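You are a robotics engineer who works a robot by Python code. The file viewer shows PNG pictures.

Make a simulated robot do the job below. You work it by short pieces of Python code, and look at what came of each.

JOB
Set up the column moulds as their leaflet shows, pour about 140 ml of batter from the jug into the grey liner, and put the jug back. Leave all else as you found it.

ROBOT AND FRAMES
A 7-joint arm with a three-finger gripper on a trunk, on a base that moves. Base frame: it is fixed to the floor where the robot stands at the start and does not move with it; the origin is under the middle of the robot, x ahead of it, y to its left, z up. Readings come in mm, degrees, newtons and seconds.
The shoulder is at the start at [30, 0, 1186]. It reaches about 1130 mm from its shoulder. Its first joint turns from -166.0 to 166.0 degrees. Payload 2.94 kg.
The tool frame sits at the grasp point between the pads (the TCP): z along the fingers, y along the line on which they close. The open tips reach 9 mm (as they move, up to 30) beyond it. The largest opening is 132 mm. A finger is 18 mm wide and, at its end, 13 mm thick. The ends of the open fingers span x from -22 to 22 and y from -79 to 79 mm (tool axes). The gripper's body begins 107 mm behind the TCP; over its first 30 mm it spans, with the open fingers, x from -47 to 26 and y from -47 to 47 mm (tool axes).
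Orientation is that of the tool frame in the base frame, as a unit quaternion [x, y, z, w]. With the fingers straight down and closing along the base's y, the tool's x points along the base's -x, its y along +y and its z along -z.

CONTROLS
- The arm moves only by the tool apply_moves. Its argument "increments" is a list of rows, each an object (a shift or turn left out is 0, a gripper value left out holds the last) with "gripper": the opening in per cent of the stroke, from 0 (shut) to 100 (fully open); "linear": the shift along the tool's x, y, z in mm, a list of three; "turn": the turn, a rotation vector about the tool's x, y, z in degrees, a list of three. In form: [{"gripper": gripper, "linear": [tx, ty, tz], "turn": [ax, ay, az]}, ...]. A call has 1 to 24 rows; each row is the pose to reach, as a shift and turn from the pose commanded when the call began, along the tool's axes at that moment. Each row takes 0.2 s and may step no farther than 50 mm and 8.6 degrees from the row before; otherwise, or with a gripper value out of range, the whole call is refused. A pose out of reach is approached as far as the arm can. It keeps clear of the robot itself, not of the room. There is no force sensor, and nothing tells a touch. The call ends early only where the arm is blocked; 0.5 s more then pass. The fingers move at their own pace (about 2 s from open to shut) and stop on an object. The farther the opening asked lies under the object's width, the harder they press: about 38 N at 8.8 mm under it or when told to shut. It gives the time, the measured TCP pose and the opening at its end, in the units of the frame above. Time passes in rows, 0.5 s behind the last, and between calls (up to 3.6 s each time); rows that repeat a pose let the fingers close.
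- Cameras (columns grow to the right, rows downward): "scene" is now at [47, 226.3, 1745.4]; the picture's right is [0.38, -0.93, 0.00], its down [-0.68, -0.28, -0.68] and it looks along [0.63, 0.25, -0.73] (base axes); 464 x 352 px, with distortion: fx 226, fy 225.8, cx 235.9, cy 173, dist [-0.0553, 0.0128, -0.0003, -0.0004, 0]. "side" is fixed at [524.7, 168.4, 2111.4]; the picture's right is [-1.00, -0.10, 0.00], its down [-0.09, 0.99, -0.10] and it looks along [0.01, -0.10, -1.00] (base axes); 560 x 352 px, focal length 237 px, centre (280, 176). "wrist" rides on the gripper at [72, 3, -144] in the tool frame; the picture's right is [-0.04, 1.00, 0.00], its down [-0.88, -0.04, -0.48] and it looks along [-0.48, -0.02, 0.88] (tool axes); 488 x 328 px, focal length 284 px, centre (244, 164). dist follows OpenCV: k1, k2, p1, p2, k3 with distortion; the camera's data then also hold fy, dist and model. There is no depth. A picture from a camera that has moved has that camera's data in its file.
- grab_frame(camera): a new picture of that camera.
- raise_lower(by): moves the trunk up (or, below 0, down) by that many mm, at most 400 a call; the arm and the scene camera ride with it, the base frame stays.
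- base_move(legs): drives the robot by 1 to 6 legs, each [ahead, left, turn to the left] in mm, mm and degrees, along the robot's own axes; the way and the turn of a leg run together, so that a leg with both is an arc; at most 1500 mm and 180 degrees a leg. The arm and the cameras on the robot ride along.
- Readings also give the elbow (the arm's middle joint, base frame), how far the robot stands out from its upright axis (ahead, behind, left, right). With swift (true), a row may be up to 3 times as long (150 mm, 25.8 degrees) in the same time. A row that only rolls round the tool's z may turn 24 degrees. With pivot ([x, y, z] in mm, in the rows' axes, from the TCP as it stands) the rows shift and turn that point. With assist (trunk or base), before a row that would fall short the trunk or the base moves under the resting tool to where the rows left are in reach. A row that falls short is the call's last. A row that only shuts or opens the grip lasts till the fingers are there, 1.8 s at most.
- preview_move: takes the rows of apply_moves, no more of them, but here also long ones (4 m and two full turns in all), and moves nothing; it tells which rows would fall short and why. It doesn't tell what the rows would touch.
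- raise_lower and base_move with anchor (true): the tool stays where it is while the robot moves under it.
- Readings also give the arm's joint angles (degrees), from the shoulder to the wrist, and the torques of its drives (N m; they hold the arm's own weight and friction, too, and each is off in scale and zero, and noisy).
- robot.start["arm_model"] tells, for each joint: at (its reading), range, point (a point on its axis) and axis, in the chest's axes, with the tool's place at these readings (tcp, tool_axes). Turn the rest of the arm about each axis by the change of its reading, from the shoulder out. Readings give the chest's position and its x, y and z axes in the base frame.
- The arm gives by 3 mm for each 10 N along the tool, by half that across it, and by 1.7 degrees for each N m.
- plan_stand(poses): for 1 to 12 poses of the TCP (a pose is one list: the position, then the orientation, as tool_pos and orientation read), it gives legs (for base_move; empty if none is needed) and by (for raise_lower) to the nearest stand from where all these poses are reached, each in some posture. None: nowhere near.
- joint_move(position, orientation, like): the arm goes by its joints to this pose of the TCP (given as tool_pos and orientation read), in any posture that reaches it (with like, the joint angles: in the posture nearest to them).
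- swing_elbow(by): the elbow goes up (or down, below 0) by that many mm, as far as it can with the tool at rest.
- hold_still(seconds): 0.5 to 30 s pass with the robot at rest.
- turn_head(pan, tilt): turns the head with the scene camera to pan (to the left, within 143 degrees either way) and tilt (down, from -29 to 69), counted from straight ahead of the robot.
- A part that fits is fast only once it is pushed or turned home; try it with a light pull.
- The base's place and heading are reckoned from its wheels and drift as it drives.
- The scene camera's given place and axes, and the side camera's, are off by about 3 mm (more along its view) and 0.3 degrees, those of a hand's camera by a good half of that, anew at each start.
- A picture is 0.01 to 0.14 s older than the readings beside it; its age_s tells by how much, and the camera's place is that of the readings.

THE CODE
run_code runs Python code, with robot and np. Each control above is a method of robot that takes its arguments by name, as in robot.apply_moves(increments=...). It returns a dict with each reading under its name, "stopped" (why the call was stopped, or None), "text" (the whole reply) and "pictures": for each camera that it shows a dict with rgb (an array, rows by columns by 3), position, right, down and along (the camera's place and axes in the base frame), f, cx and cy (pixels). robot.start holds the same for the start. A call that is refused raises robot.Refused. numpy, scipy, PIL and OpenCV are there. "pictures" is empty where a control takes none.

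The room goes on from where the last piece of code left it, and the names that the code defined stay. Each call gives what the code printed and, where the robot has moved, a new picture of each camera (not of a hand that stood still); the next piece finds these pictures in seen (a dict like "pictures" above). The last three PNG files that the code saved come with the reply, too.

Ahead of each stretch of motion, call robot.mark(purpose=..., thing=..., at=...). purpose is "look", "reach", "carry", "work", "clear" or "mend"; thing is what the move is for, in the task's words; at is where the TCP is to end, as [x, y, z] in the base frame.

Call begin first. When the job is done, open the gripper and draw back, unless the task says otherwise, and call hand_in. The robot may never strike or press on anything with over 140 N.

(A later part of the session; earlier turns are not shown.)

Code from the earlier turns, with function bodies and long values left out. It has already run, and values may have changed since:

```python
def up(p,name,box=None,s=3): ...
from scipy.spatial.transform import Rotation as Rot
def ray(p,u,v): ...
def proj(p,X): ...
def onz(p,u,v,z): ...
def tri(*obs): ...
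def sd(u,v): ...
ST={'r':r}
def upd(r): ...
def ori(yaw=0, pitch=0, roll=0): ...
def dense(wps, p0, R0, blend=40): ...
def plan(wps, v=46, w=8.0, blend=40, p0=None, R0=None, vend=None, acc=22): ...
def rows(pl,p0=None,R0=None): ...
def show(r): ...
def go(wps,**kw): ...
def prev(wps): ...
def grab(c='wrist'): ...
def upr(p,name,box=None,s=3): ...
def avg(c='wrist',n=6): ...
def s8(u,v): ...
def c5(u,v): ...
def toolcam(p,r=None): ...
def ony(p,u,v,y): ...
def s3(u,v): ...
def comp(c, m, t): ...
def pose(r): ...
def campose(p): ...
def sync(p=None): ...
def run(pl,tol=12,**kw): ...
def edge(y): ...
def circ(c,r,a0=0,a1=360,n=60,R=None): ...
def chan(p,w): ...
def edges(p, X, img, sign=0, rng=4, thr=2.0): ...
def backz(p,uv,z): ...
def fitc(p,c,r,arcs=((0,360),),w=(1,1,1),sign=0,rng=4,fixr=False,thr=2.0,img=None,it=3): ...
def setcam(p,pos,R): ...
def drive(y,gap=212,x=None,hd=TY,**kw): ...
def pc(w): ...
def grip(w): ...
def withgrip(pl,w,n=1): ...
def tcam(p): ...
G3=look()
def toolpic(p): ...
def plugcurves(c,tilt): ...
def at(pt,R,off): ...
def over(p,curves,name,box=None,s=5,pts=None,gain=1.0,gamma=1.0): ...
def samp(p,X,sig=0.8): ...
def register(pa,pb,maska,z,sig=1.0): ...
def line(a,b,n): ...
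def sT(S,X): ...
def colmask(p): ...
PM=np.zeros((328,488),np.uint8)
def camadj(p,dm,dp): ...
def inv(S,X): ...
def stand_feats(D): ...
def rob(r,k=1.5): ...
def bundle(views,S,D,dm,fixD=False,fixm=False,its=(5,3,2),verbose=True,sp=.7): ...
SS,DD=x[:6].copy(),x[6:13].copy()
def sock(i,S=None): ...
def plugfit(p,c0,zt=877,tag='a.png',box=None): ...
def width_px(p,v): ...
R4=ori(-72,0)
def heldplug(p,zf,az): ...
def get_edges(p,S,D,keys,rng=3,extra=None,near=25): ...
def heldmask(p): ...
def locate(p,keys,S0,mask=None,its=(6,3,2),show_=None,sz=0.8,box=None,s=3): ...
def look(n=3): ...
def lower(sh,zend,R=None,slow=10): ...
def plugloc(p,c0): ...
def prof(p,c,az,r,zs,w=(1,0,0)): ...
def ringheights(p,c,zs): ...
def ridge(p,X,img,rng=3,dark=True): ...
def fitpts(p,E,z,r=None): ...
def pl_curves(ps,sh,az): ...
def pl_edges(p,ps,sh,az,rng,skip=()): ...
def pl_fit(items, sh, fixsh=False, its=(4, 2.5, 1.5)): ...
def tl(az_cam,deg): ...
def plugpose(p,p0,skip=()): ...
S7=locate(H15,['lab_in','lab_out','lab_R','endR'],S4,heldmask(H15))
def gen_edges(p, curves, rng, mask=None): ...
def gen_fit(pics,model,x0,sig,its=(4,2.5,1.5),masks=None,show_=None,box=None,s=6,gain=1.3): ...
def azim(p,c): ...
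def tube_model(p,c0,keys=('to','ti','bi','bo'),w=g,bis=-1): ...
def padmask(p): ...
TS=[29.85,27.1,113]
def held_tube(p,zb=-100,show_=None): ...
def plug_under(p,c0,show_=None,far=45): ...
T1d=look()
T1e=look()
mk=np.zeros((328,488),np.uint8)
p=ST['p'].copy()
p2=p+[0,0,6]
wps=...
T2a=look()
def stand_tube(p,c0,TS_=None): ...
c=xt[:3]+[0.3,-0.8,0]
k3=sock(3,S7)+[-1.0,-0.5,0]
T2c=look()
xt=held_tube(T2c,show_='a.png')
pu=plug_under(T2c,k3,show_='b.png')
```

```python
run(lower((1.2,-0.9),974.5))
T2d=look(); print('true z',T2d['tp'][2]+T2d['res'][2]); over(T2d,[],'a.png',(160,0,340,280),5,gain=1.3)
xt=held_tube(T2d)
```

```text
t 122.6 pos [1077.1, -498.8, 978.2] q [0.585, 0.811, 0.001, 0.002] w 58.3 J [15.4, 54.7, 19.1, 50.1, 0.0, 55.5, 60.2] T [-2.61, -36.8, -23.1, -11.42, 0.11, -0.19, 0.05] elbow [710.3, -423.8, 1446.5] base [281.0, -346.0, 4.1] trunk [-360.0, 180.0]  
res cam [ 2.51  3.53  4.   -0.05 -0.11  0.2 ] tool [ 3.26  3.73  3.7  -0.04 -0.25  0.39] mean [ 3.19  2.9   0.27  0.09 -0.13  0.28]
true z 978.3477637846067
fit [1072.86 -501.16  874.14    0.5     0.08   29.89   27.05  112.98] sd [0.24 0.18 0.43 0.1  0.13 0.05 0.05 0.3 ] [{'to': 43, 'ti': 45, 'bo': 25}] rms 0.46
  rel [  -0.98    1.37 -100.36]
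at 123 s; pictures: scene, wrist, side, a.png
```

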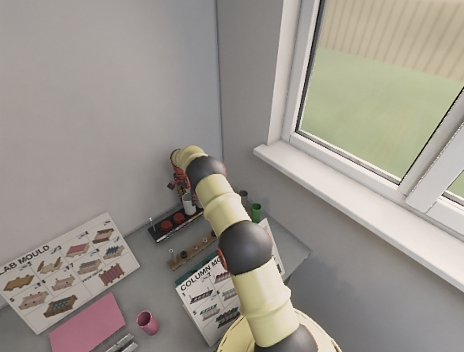

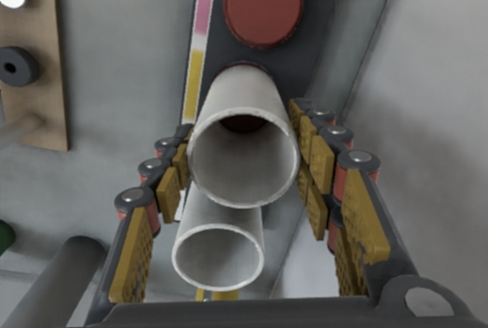

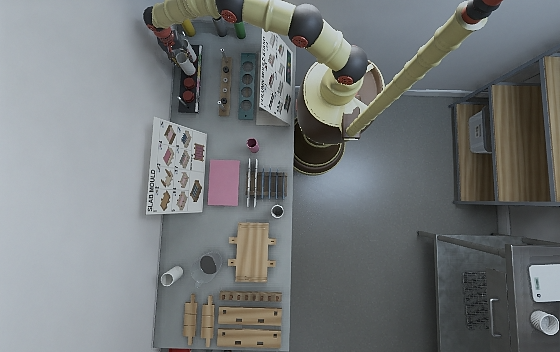

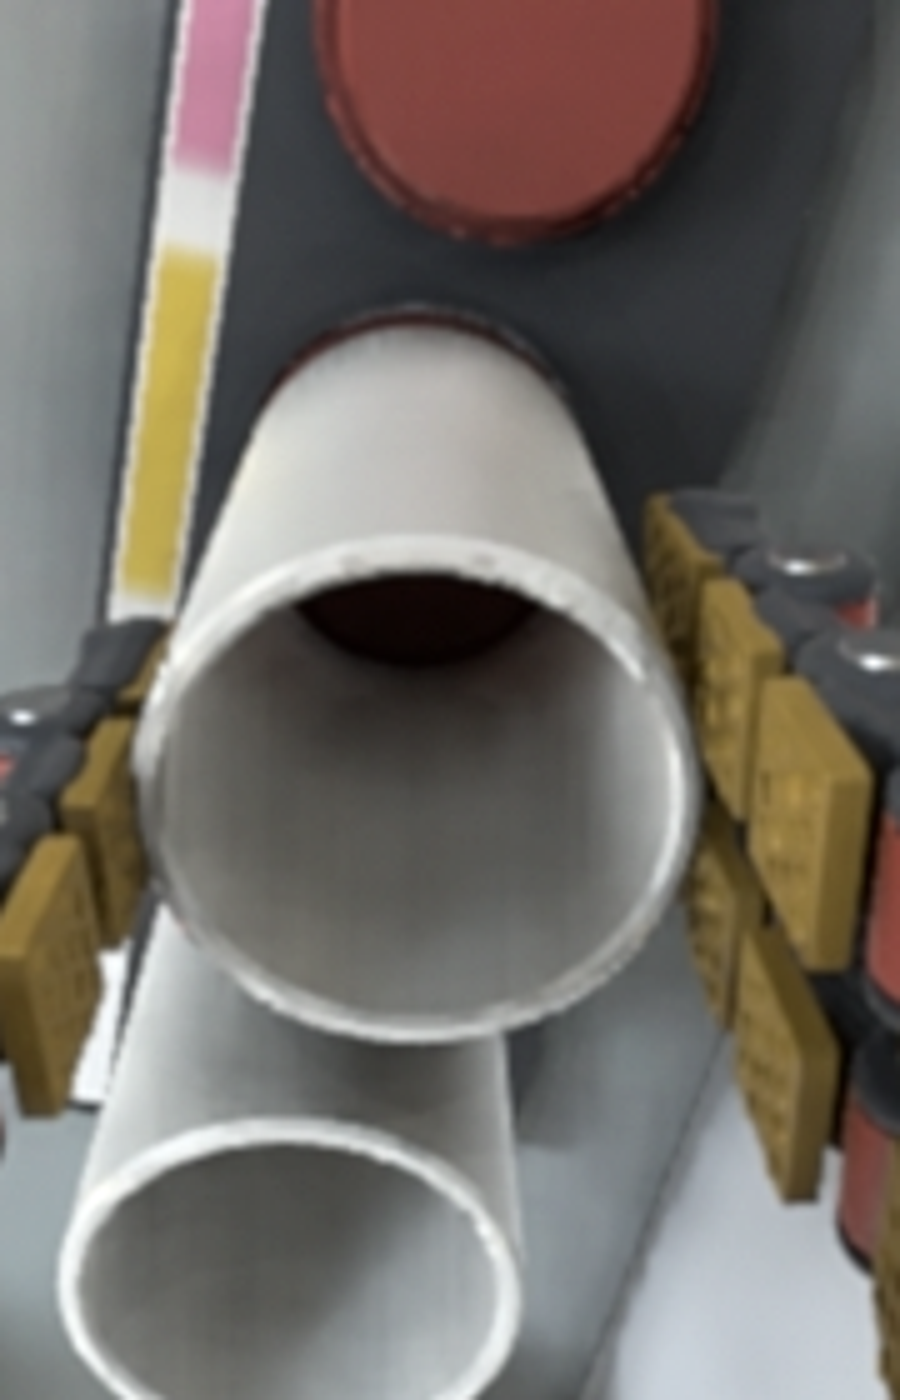

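```python
robot.mark(purpose="clear", thing="white tube 2", at=[1074,-502,1050])
p=ST['p'].copy(); p2=p+[0,0,4]
run([(p2,R4,None),(p2,R4,pc(80))])
robot.mark(purpose="reach", thing="white tube 3", at=[528,215,950])
Rc=ori(-50,0)
wps=[((p[0],p[1],1060),R4,pc(84)),((960,-340,1070),R4,pc(84)),((760,-60,1065),ori(-62,0),pc(84)),((560,190,1055),Rc,pc(84)),((528,215,1035),Rc,pc(84)),((528,215,1005),Rc,pc(84))]
prev(wps+[((528,215,948),Rc)])
go(wps,blend=25)
T3a=look(); up(T3a,'a.png')
```

```text
t 123.5 pos [1076.2, -499.4, 978.7] q [0.585, 0.811, 0.001, 0.001] w 80.0 J [15.5, 54.4, 19.2, 50.5, 0.2, 55.4, 60.1] T [-2.54, -40.66, -25.19, -12.89, 0.23, 0.07, 0.11] elbow [708.3, -425.4, 1448.8] base [281.0, -346.1, 4.1] trunk [-360.0, 180.0]  
every row is in reach
t 129.3 pos [527.1, 218.0, 1002.2] q [0.422, 0.907, 0.003, -0.001] w 84.0 J [-64.8, 25.0, 34.5, 82.9, 0.0, 36.9, 118.7] T [-3.61, -30.98, -23.12, -10.41, -0.02, 0.16, 0.05] elbow [420.4, -59.0, 1579.7] base [281.0, -346.0, 4.1] trunk [-360.0, 180.0]  
res cam [-1.83  1.26 -3.72  0.22 -0.    0.1 ] tool [-0.9   3.   -2.8   0.36 -0.04  0.1 ] mean [ 2.59  2.84 -0.11  0.11 -0.11  0.26]
at 129 s; pictures: scene, wrist, side, a.png
```

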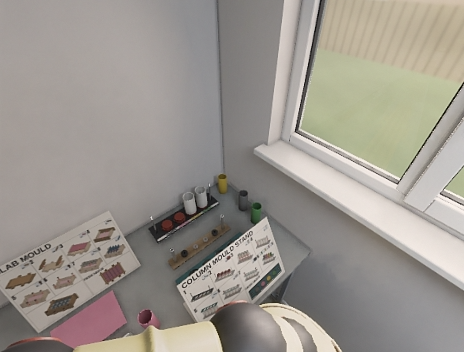

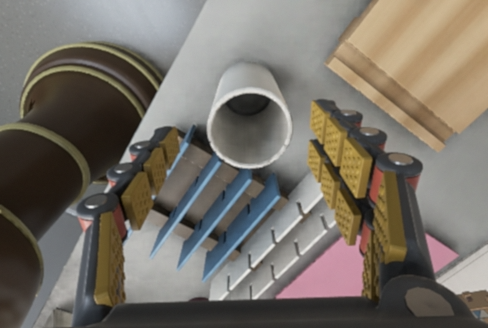

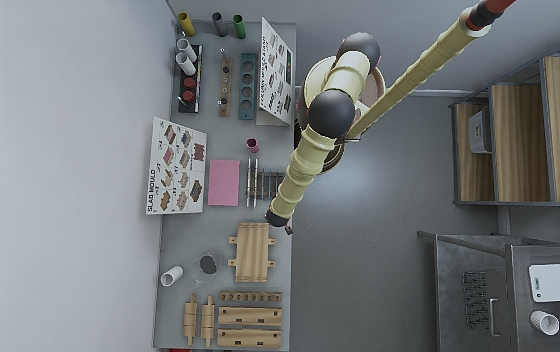

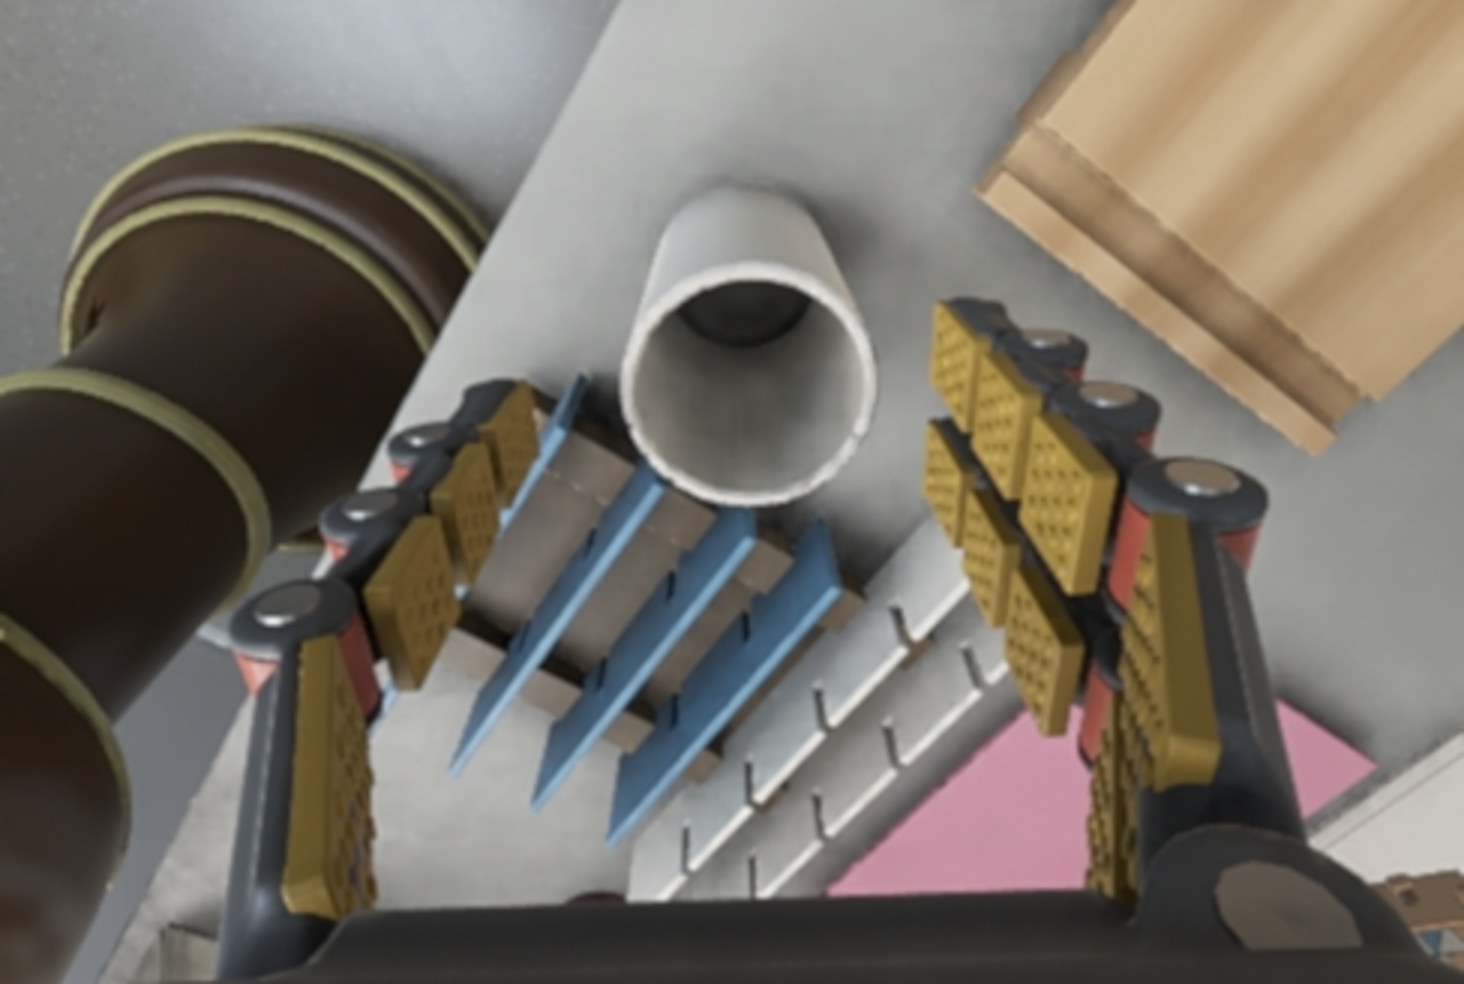

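```python
xt=stand_tube(T3a,onz(T3a,250,128,965))
assert np.linalg.norm(xt[:2]-ST['p'][:2])<12
c=xt[:3]+[0.5,-0.6,0]
run(withgrip(plan([((c[0],c[1],990),Rc),((c[0],c[1],c[2]+101),Rc)],acc=14,blend=8),46))
assert 57<ST['r']['gripper_width']<61
k2=sock(2,S7)+[0,-0.5,0]
robot.mark(purpose="carry", thing="white tube 3 onto plug 2", at=[k2[0],k2[1],979])
go([((c[0]+3,c[1],1045),Rc),((790,-40,1105),ori(-62,0)),((950,-320,1105),R4),((1030,-412,1075),R4),((k2[0],k2[1],1045),R4),((k2[0],k2[1],1002),R4)],blend=25,acc=16)
T3c=look(); xt=held_tube(T3c,show_='a.png'); pu=plug_under(T3c,k2,show_='b.png'); print('shift',pu-xt[:2])
```

```text
fit [533.33 214.45 850.04  -0.     0.    29.88  27.07 112.85] sd [0.13 0.14 0.51 0.01 0.01 0.05 0.04 0.27] [{'to': 57, 'ti': 59, 'bi': 25, 'bo': 17}] rms 0.37
t 131.3 pos [531.5, 215.5, 949.2] q [0.422, 0.907, 0.002, 0.0] w 58.7 J [-64.3, 29.8, 36.1, 80.7, 0.0, 32.8, 118.1] T [-3.15, -32.06, -21.49, -10.38, 0.01, 0.27, 0.09] elbow [430.8, -37.4, 1541.1] base [281.0, -346.1, 4.1] trunk [-360.0, 180.0]  
t 137.1 pos [1071.1, -425.5, 1001.4] q [0.587, 0.809, 0.002, 0.003] w 58.4 J [10.1, 49.3, 21.1, 54.5, 0.1, 54.5, 65.7] T [-3.53, -40.81, -26.04, -13.93, 0.07, 0.1, 0.02] elbow [703.1, -384.0, 1478.3] base [281.0, -346.1, 4.1] trunk [-360.0, 180.0]  
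res cam [ 1.21  1.88  0.64  0.04 -0.25 -0.02] tool [ 1.54  2.22 -0.6  -0.02 -0.41  0.07] mean [ 2.49  2.77  0.18  0.12 -0.14  0.23]
fit [1068.4  -426.22  900.92   -0.06    0.09   29.89   27.08  112.8 ] sd [0.19 0.17 0.42 0.09 0.1  0.05 0.05 0.29] [{'to': 43, 'ti': 49, 'bi': 24, 'bo': 25}] rms 0.44
  rel [  -1.16    1.5  -101.08]
fit [1068.85 -427.04] sd [0.38 0.22] [{'f': 25}] rms 0.46
fit [1068.62 -426.55] sd [0.41 0.24] [{'t': 20}] rms 0.29
fit [1068.8  -426.73] sd [0.26 0.17] [{'f': 25, 't': 20}] rms 0.61
shift [ 0.4  -0.51]
at 137 s; pictures: scene, wrist, side, a.png, b.png
```

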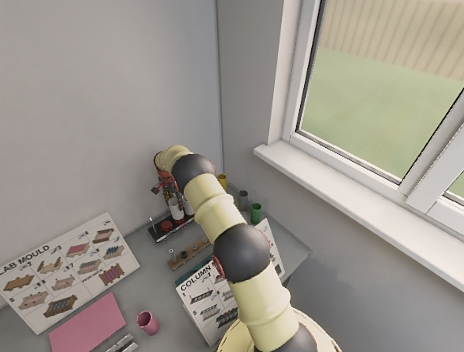

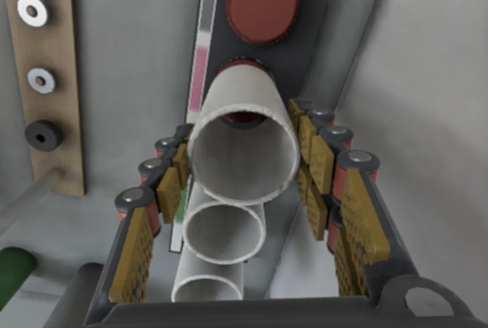

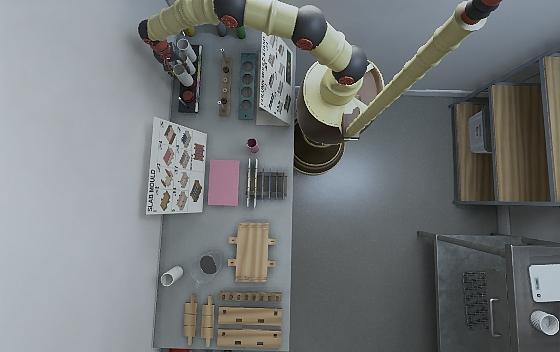

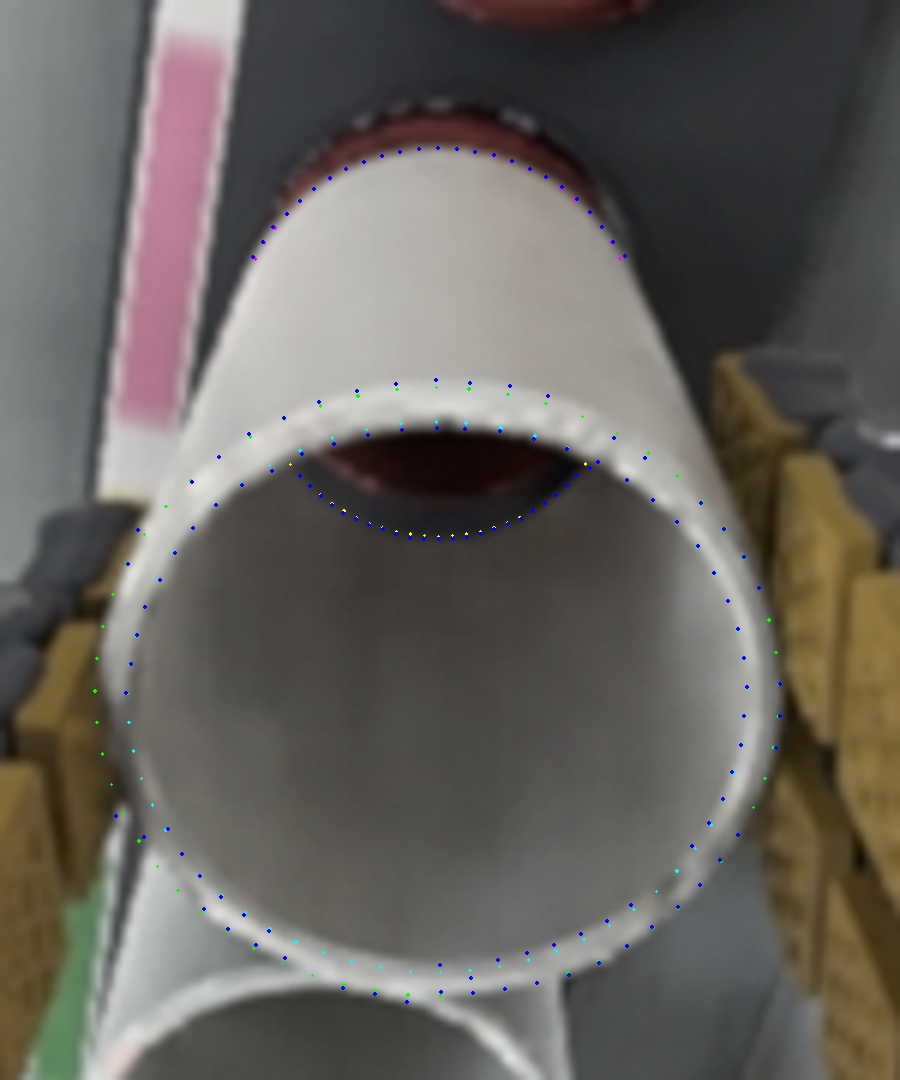

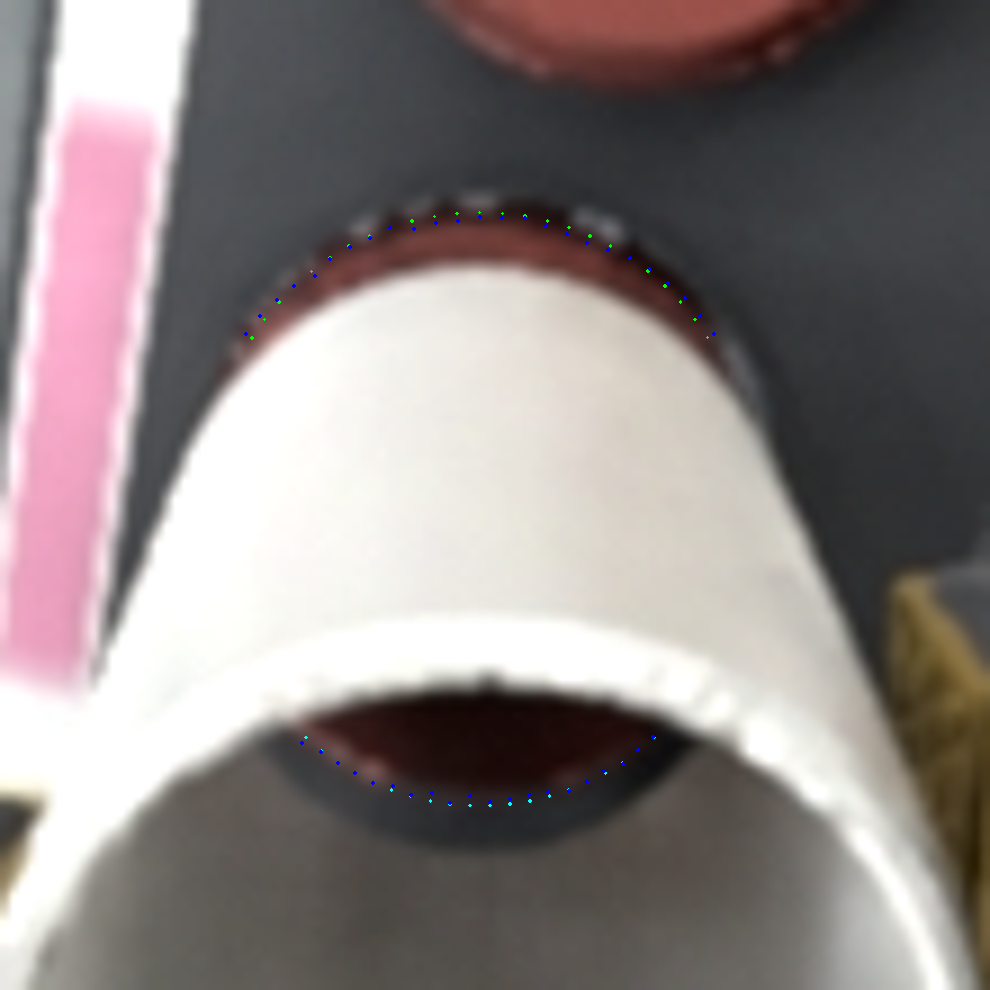

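```python
run(lower((0.0,-0.5),975.3))
T3d=look(); print('true z',T3d['tp'][2]+T3d['res'][2]); over(T3d,[],'a.png',(160,0,340,280),5,gain=1.3)
xt=held_tube(T3d)
```

```text
t 138.4 pos [1071.6, -425.5, 979.6] q [0.587, 0.81, 0.001, 0.0] w 58.8 J [10.1, 51.6, 21.2, 53.3, 0.3, 53.6, 65.6] T [-3.04, -36.76, -23.46, -12.02, 0.18, -0.31, 0.06] elbow [709.0, -389.5, 1457.8] base [281.0, -346.1, 4.1] trunk [-360.0, 180.0]  
res cam [ 1.91  3.42  4.77  0.21 -0.05  0.08] tool [ 2.04  2.72  4.3   0.09 -0.07  0.14] mean [ 2.13  2.76  0.88  0.12 -0.14  0.21]
true z 979.8357971415287
fit [1068.56 -426.8   873.91   -0.2    -0.02   29.88   27.06  112.97] sd [0.22 0.18 0.43 0.1  0.12 0.05 0.05 0.3 ] [{'to': 45, 'ti': 46, 'bo': 25}] rms 0.32
  rel [  -1.      1.42 -101.39]
at 138 s; pictures: scene, wrist, side, a.png
```

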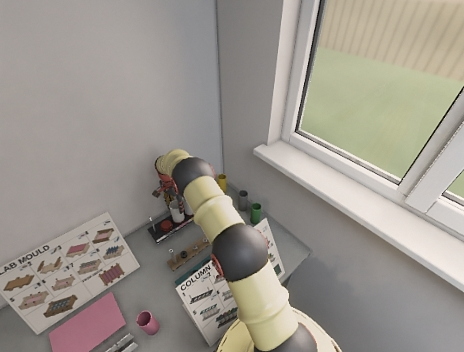

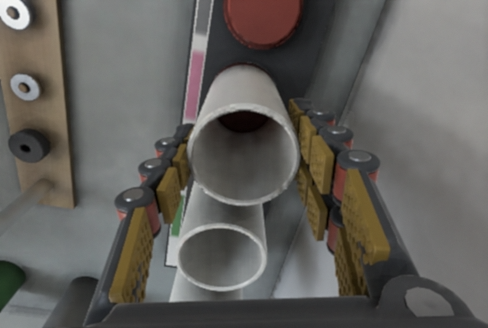

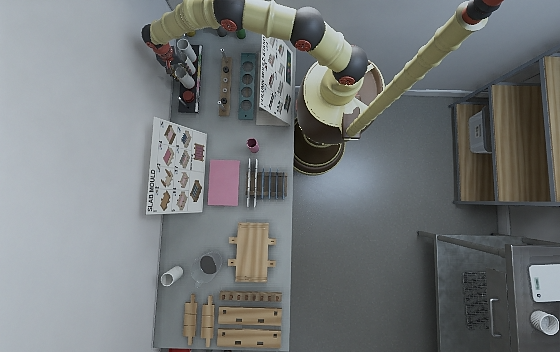

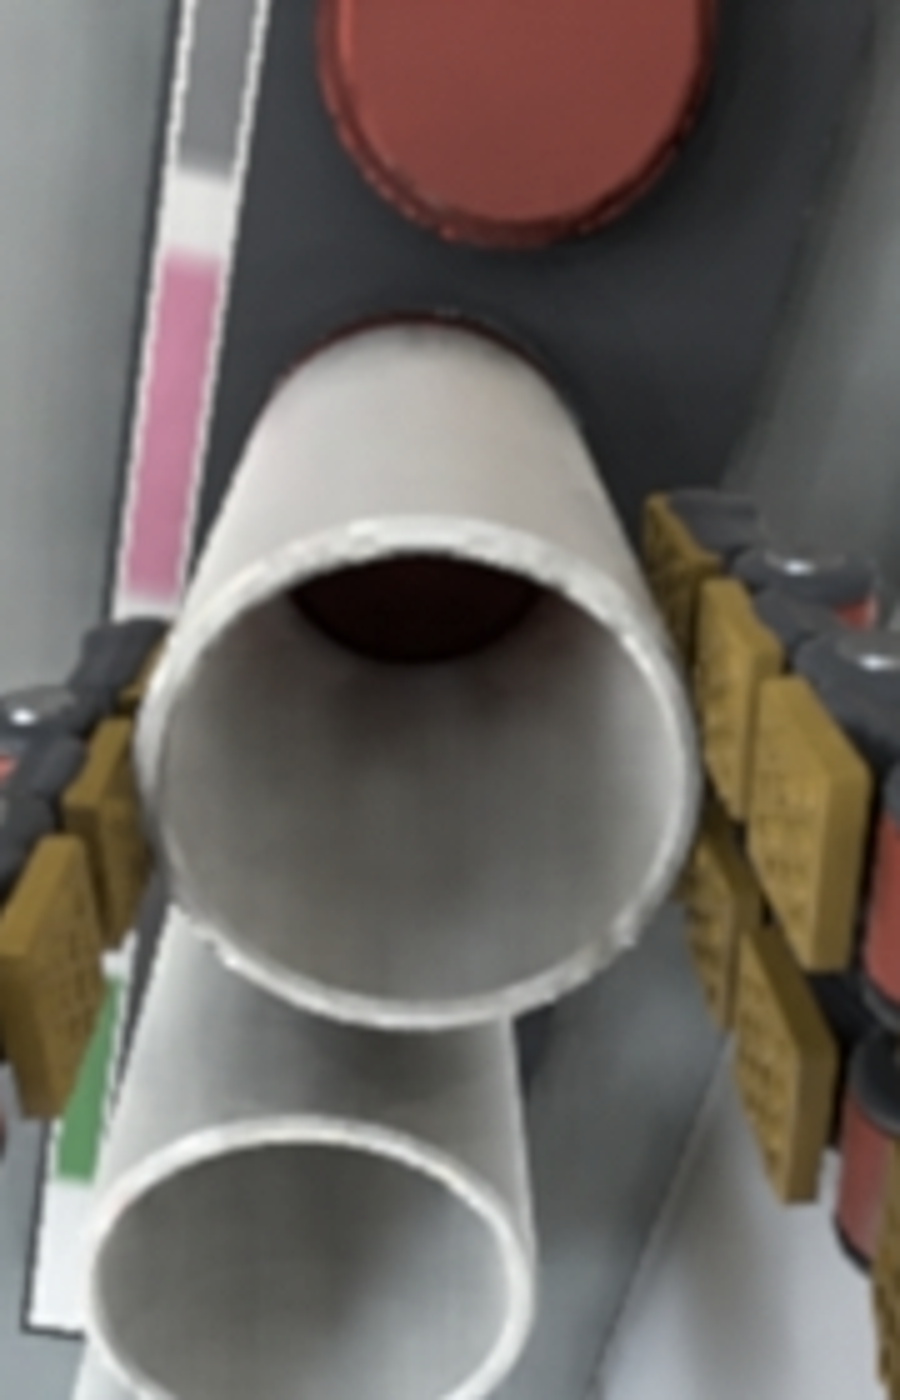

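```python
robot.mark(purpose="clear", thing="white tube 3", at=[1069,-428,1055])
p=ST['p'].copy(); p2=p+[0,0,4]
run([(p2,R4,None),(p2,R4,pc(80))])
robot.mark(purpose="reach", thing="white tube 4", at=[1020,590,950])
Rd=ori(4,0)
go([((p[0],p[1],1065),R4,pc(84)),((980,-300,1110),ori(-40,0),pc(84)),((915,-110,1140),Rd,pc(84))],blend=30)
drive(280)
J1=look(); SJ1=avg('scene',4); up(J1,'a.png'); print(ST['p'])
```

```text
t 139.6 pos [1071.6, -423.7, 978.8] q [0.587, 0.81, 0.001, 0.002] w 79.3 J [10.0, 51.0, 21.5, 53.8, 0.0, 53.0, 65.9] T [-3.3, -39.33, -25.84, -13.63, 0.01, 0.28, -0.03] elbow [706.7, -385.9, 1466.4] base [281.0, -346.1, 4.1] trunk [-360.0, 180.0]  
t 143.1 pos [914.8, -105.8, 1138.4] q [-0.037, 0.999, 0.001, 0.001] w 83.7 J [-17.4, 22.9, 25.9, 76.5, 0.2, 54.2, 17.0] T [-2.23, -31.24, -24.56, -13.78, 0.27, 0.23, -0.08] elbow [572.9, -241.7, 1617.9] base [281.0, -346.1, 4.1] trunk [-360.0, 180.0]  
t 147.2 pos [875.6, 523.4, 1139.6] q [-0.036, 0.999, 0.002, 0.001] w 83.7 J [-17.2, 22.9, 26.0, 76.5, 0.2, 54.2, 16.8] T [-4.51, -30.84, -23.57, -12.94, 0.14, 0.22, 0.04] elbow [530.1, 393.4, 1615.8] base [236.5, 288.8, 3.7] trunk [-360.0, 180.0]  
res cam [ 3.44  2.82  0.02  0.13 -0.02  0.39] tool [ 3.47  2.93 -0.4   0.23 -0.11  0.53] mean [ 2.06  2.6   0.68  0.12 -0.11  0.23]
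[ 872.13  520.47 1140.  ]
at 147 s; pictures: scene, wrist, side, a.png
```

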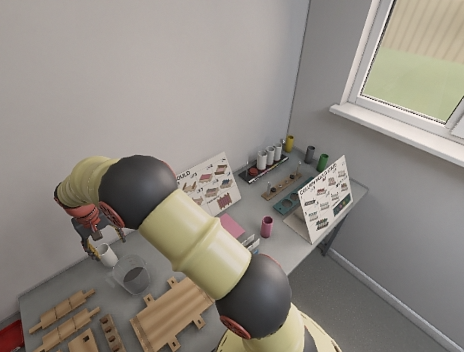

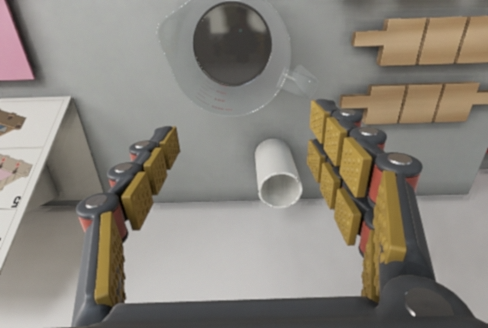

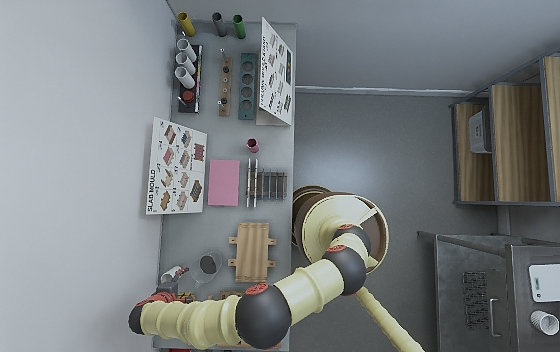

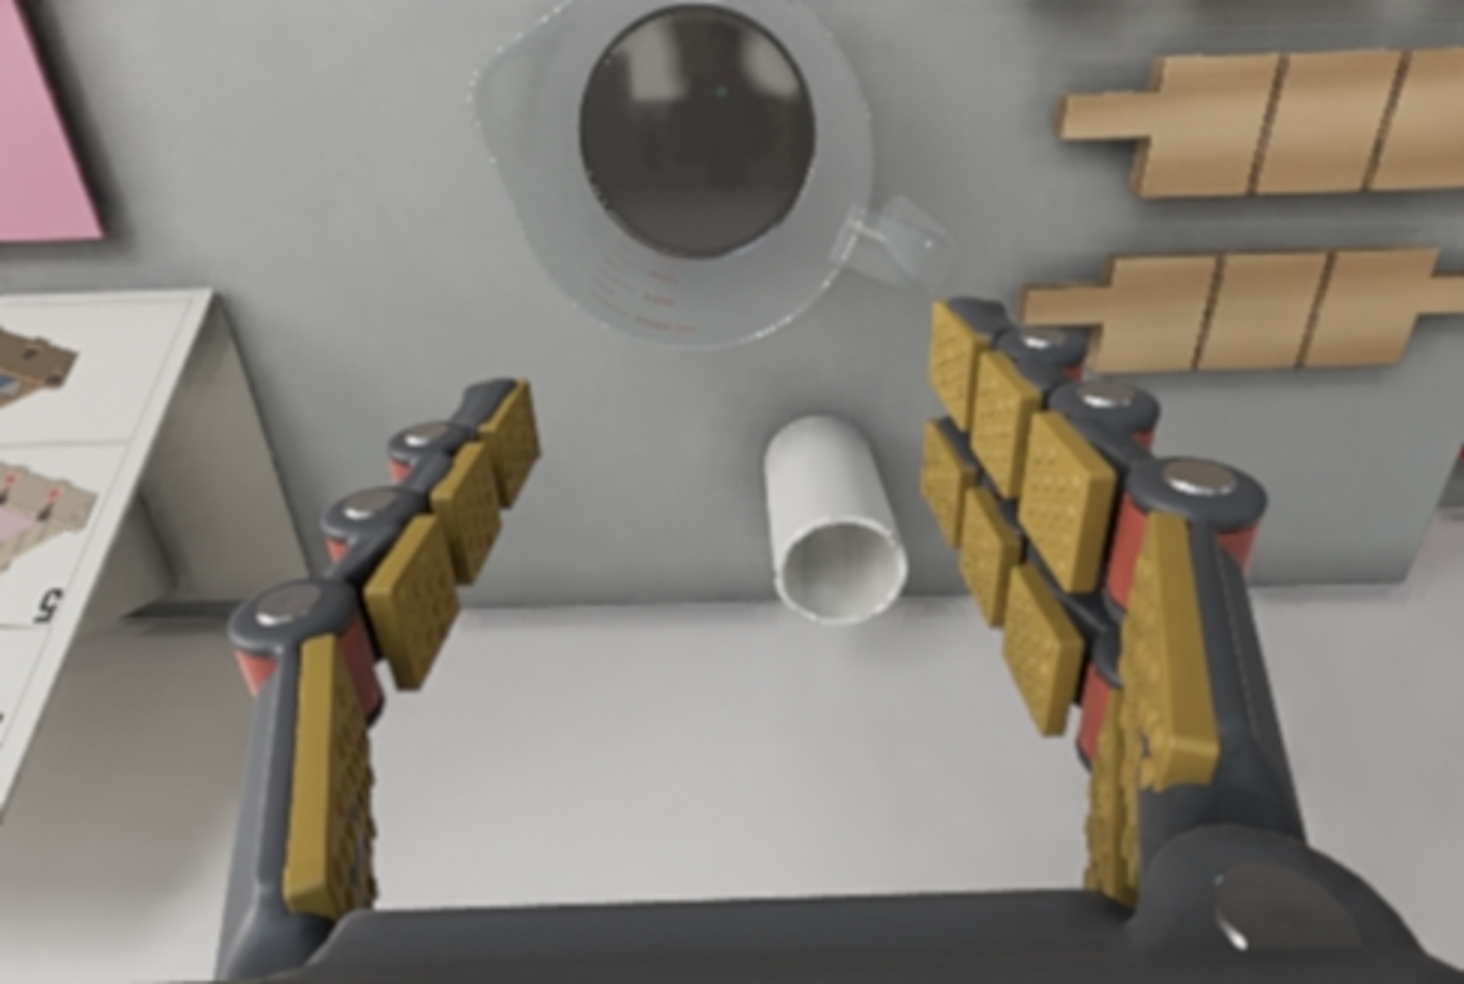

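```python
c=onz(J1,280.3,190,961); print(c)
wps=[((c[0]-20,c[1]-8,1080),Rd),((c[0],c[1],1045),Rd),((c[0],c[1],1005),Rd)]
prev(wps+[((c[0],c[1],948),Rd)])
go(wps,blend=25)
T4a=look(); up(T4a,'a.png')
xt=stand_tube(T4a,c)
```

```text
[1015.39  573.13  961.  ]
every row is in reach
t 148.9 pos [1019.3, 579.2, 1005.0] q [-0.039, 0.999, 0.002, 0.002] w 83.7 J [-17.2, 56.9, 16.3, 45.6, 0.2, 60.6, 16.4] T [-3.04, -41.58, -27.13, -14.65, 0.13, 0.23, 0.09] elbow [651.5, 438.4, 1443.1] base [236.5, 288.6, 3.7] trunk [-360.0, 180.0]  
res cam [ 1.82  5.05  1.05  0.13 -0.04  0.47] tool [ 3.91  6.07  0.    0.24 -0.22  0.47] mean [ 1.85  2.82  0.    0.12 -0.13  0.26]
fit [1017.46  571.61  846.     -0.      0.     29.89   27.04  113.02] sd [0.17 0.08 0.53 0.01 0.01 0.05 0.04 0.27] [{'to': 52, 'ti': 59, 'bi': 25, 'bo': 25}] rms 0.4
at 149 s; pictures: scene, wrist, side, a.png
```

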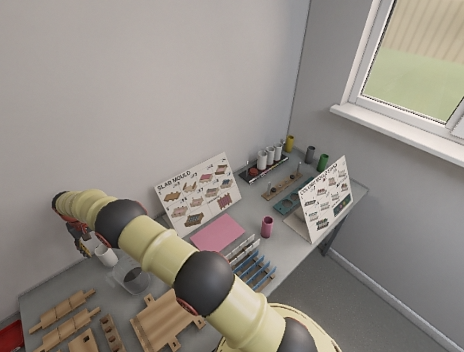

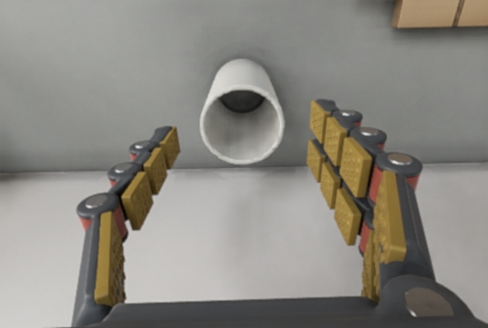

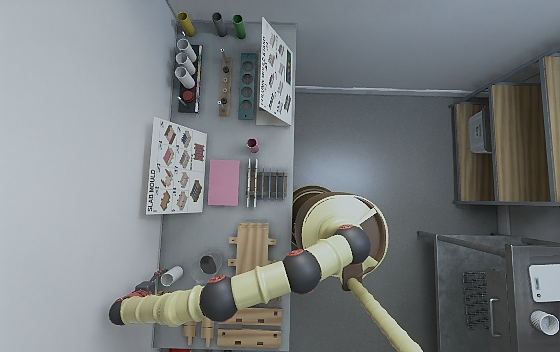

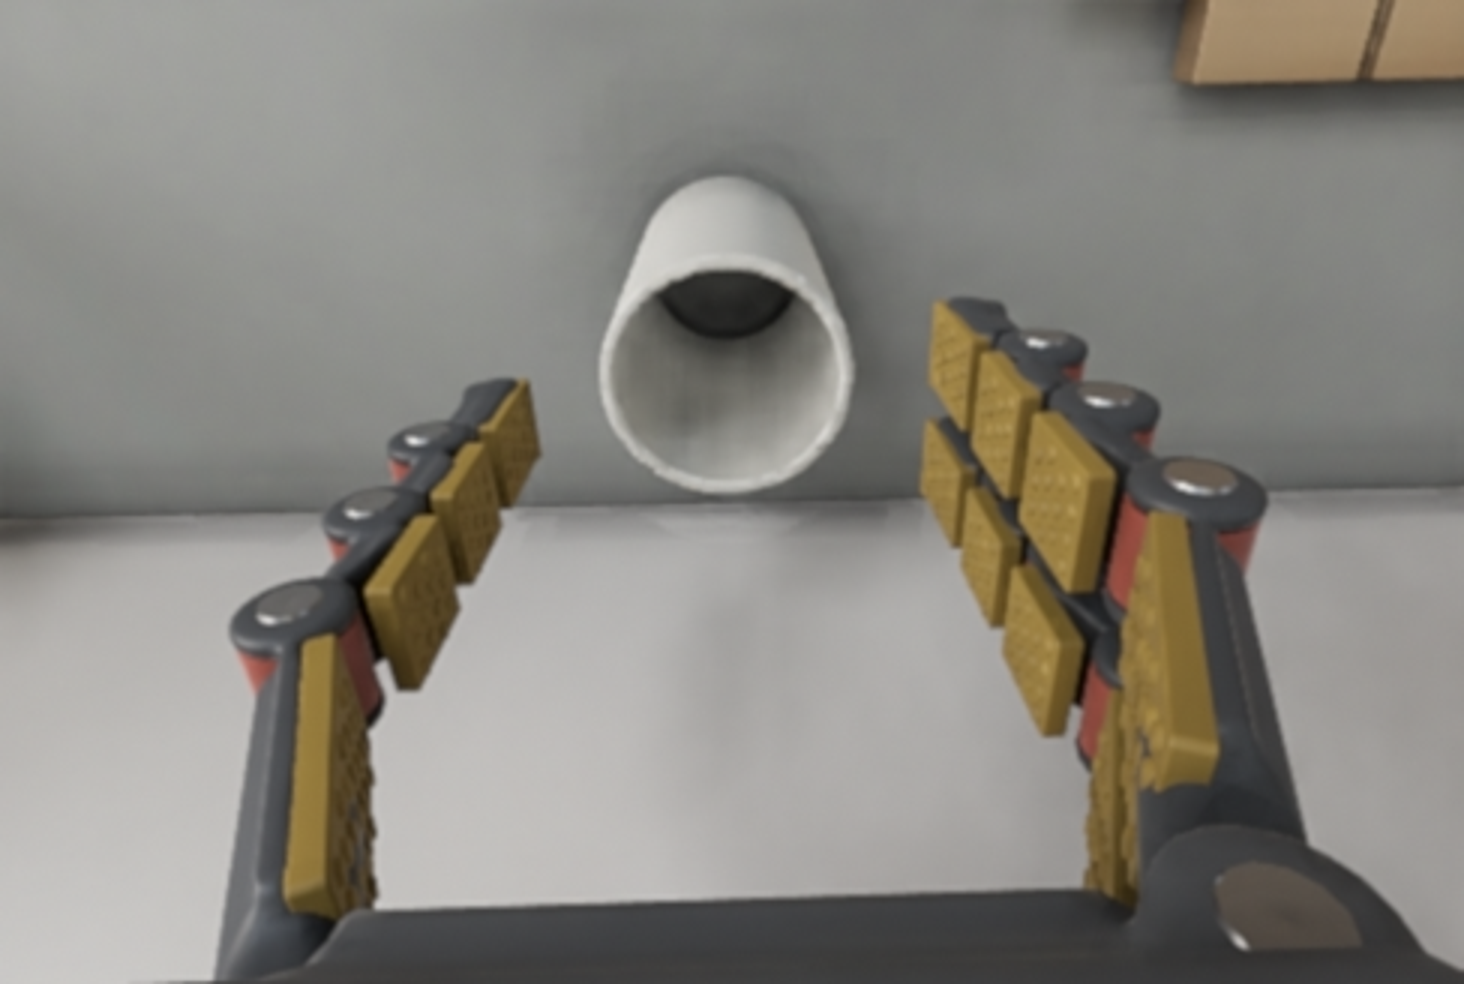

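```python
c=xt[:3]+[0.6,0,0]
run(withgrip(plan([((c[0],c[1],990),Rd),((c[0],c[1],c[2]+101),Rd)],acc=14,blend=8),46))
assert 57<ST['r']['gripper_width']<61
robot.mark(purpose="carry", thing="white tube 4 onto plug 1", at=[1065,-351,979])
go([((c[0]-3,c[1],1090),Rd),((940,540,1155),ori(-40,0))],blend=40)
drive(-470)
K1p=look(); up(K1p,'a.png'); print(ST['p'])
```

```text
t 151.4 pos [1021.7, 578.1, 947.6] q [-0.039, 0.999, 0.001, 0.001] w 58.6 J [-17.1, 62.1, 16.6, 43.0, 0.1, 57.8, 16.3] T [-3.51, -40.97, -25.72, -14.56, 0.11, 0.31, -0.02] elbow [666.6, 441.7, 1402.5] base [236.5, 288.6, 3.7] trunk [-360.0, 180.0]  
t 154.1 pos [944.0, 544.3, 1155.5] q [0.338, 0.941, 0.002, -0.001] w 58.6 J [-16.7, 33.4, 20.1, 63.9, 0.2, 62.1, 59.9] T [-2.99, -36.53, -25.52, -14.08, 0.06, 0.01, 0.02] elbow [574.9, 399.2, 1585.9] base [236.5, 288.6, 3.7] trunk [-360.0, 180.0]  
t 158.7 pos [996.0, -219.1, 1155.6] q [0.337, 0.942, 0.002, 0.0] w 58.6 J [-16.7, 33.4, 20.1, 63.9, 0.2, 62.1, 59.8] T [-3.49, -35.61, -25.99, -14.92, 0.14, 0.17, 0.03] elbow [623.7, -358.4, 1584.7] base [285.6, -473.7, 3.5] trunk [-360.0, 180.0]  
res cam [4.35 4.82 0.91 0.17 0.05 0.74] tool [ 6.03  5.66  0.6   0.22 -0.08  0.83] mean [ 2.36  3.47  0.63  0.14 -0.11  0.33]
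[ 989.97 -224.76 1155.  ]
at 159 s; pictures: scene, wrist, side, a.png
```

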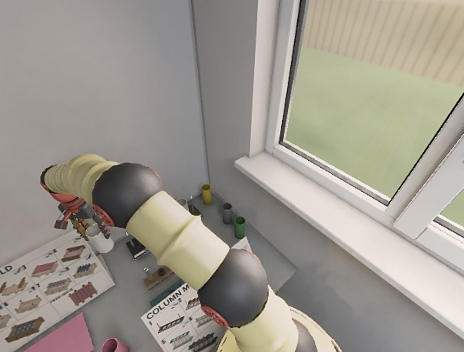

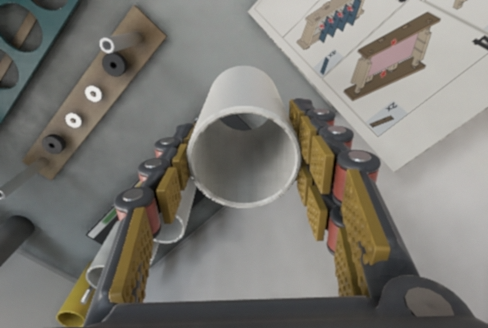

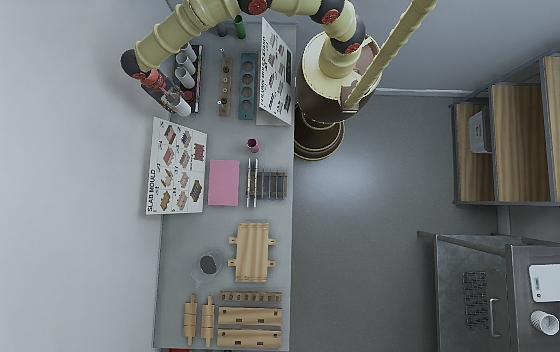

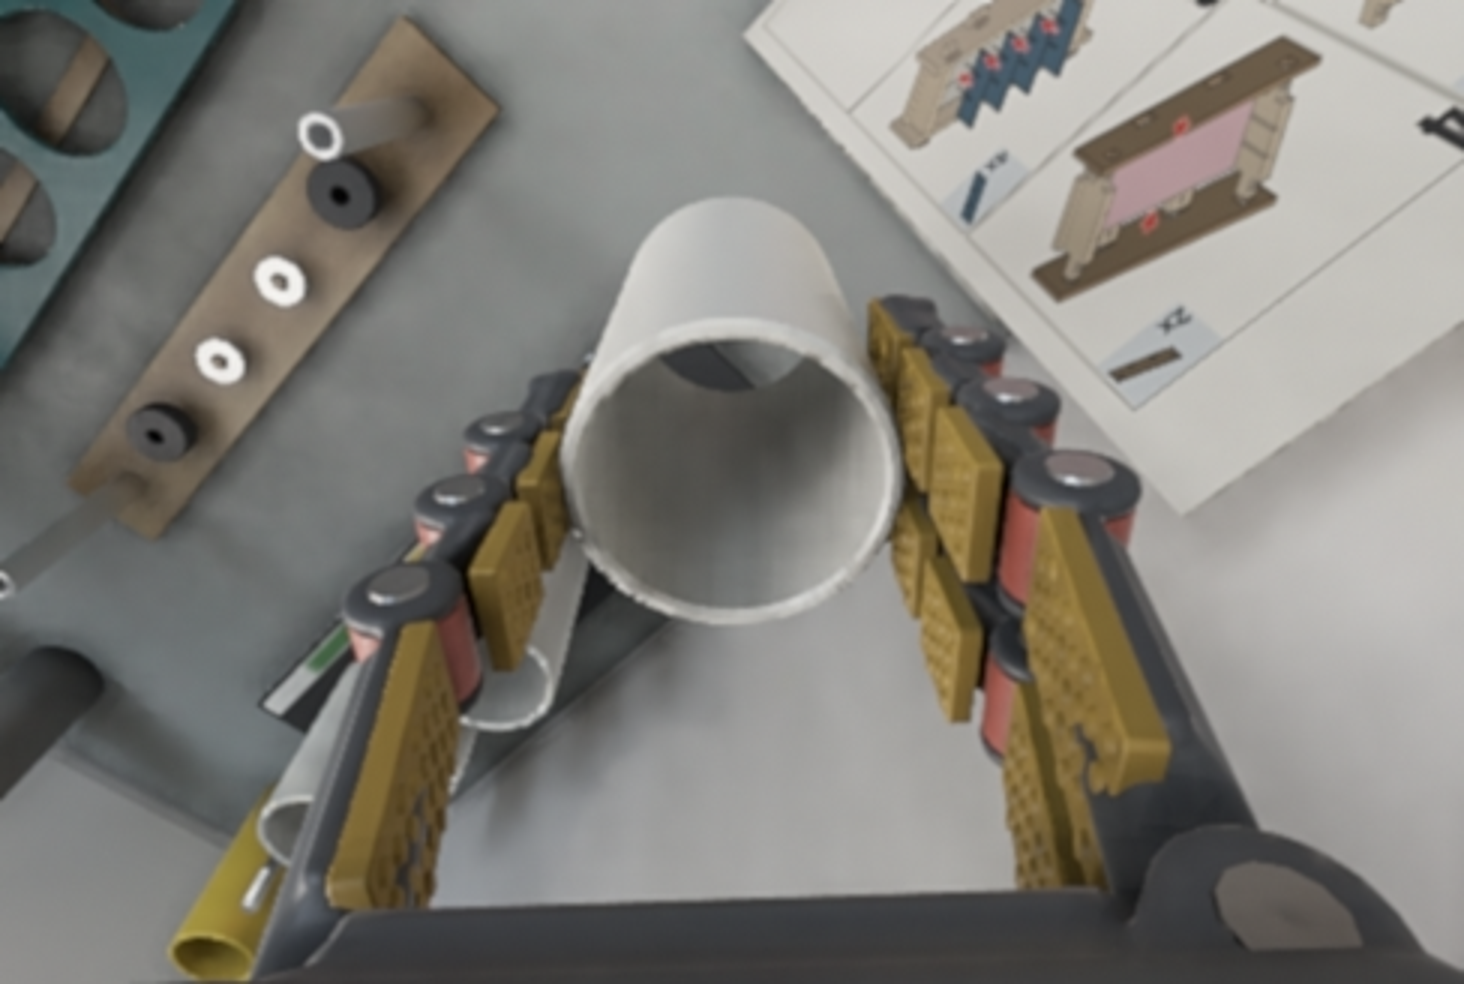

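```python
old=np.array([onz(G3,288/3,396/3,868),onz(G3,233/3,465/3,868),onz(G3,396/3,168/3,858),onz(G3,482/3,243/3,858),onz(G3,178/3,616/3,858),onz(G3,273/3,764/3,868.5)])
new=np.array([onz(K1p,280/3,281/3,867),onz(K1p,220/3,361/3,867),onz(K1p,404/3,15/3,857),onz(K1p,500/3,108/3,857),onz(K1p,156/3,540/3,857),onz(K1p,262/3,705/3,867.5)])
print(new-old)
def rigid2(old,new):
    a=old[:,:2]-old[:,:2].mean(0); b=new[:,:2]-new[:,:2].mean(0); th=np.arctan2((a[:,0]*b[:,1]-a[:,1]*b[:,0]).sum(),(a*b).sum()); R=Rot.from_euler('z',th)
    t=new.mean(0)-R.apply(old.mean(0)); t[2]=0; return R,t,np.degrees(th)
Rg,tg,th=rigid2(old,new); print(th)
SN=SS.copy(); SN[:3]=Rg.apply(SS[:3]+[-0.5,-1.5,0])+tg; SN[5]=3.3+th; print(SN,sock(1,SN))
k1=sock(1,SN)
go([((1035,-310,1140),ori(-66,0)),((k1[0],k1[1],1120),R4),((k1[0],k1[1],1098),R4)],blend=20)
T4b=look(); up(T4b,'a.png')
xt=held_tube(T4b); 
c=onz(T4b,*proj(T4b,sock(2,SN)+[0,0,123])[0],991)
t2=gen_fit([T4b],tube_model(T4b,c,('to','ti')),[*sock(2,SN)[:2],878-T4b['res'][2],0,0,*TS],[10,10,.5,.01,.01,.05,.05,.1],its=(8,4,2),masks=[PM],show_='b.png',s=3); print(t2[:2]-sock(2,SN)[:2])
```

```text
[[-10.95 -11.16  -1.  ]
 [-11.45 -10.61  -1.  ]
 [ -8.39 -10.53  -1.  ]
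 [ -7.25 -11.42  -1.  ]
 [-13.62 -14.56  -1.  ]
 [-13.71 -13.2   -1.  ]]
-0.8973816623441098
[1060.16 -477.45  868.72   -0.2     0.5     2.4 ] [1055.51 -366.51  868.33]
t 161.1 pos [1062.9, -359.0, 1096.1] q [0.583, 0.813, 0.0, 0.002] w 58.6 J [-4.9, 41.3, 19.7, 58.3, 0.0, 60.2, 80.0] T [-2.37, -38.46, -26.39, -14.07, 0.18, 0.16, 0.01] elbow [671.8, -417.4, 1536.5] base [285.6, -473.6, 3.5] trunk [-360.0, 180.0]  
res cam [ 7.11  8.91 -2.26  0.04  0.02  0.67] tool [ 7.39  7.51 -1.9  -0.13 -0.19  0.71] mean [ 2.95  4.1   0.52  0.11 -0.11  0.37]
fit [1054.93 -364.91  998.58    0.21   -0.12   29.86   27.09  112.97] sd [0.22 0.19 0.42 0.1  0.12 0.05 0.05 0.29] [{'to': 38, 'ti': 52, 'bi': 7, 'bo': 25}] rms 0.44
  rel [ -0.58   1.6  -99.42]
fit [1055.88 -448.38  880.12   -0.     -0.     29.85   27.1   113.  ] sd [0.31 0.51 0.5  0.01 0.01 0.05 0.05 0.1 ] [{'to': 14, 'ti': 16}] rms 0.72
[-2.73 -7.91]
at 161 s; pictures: scene, wrist, side, a.png, b.png
```

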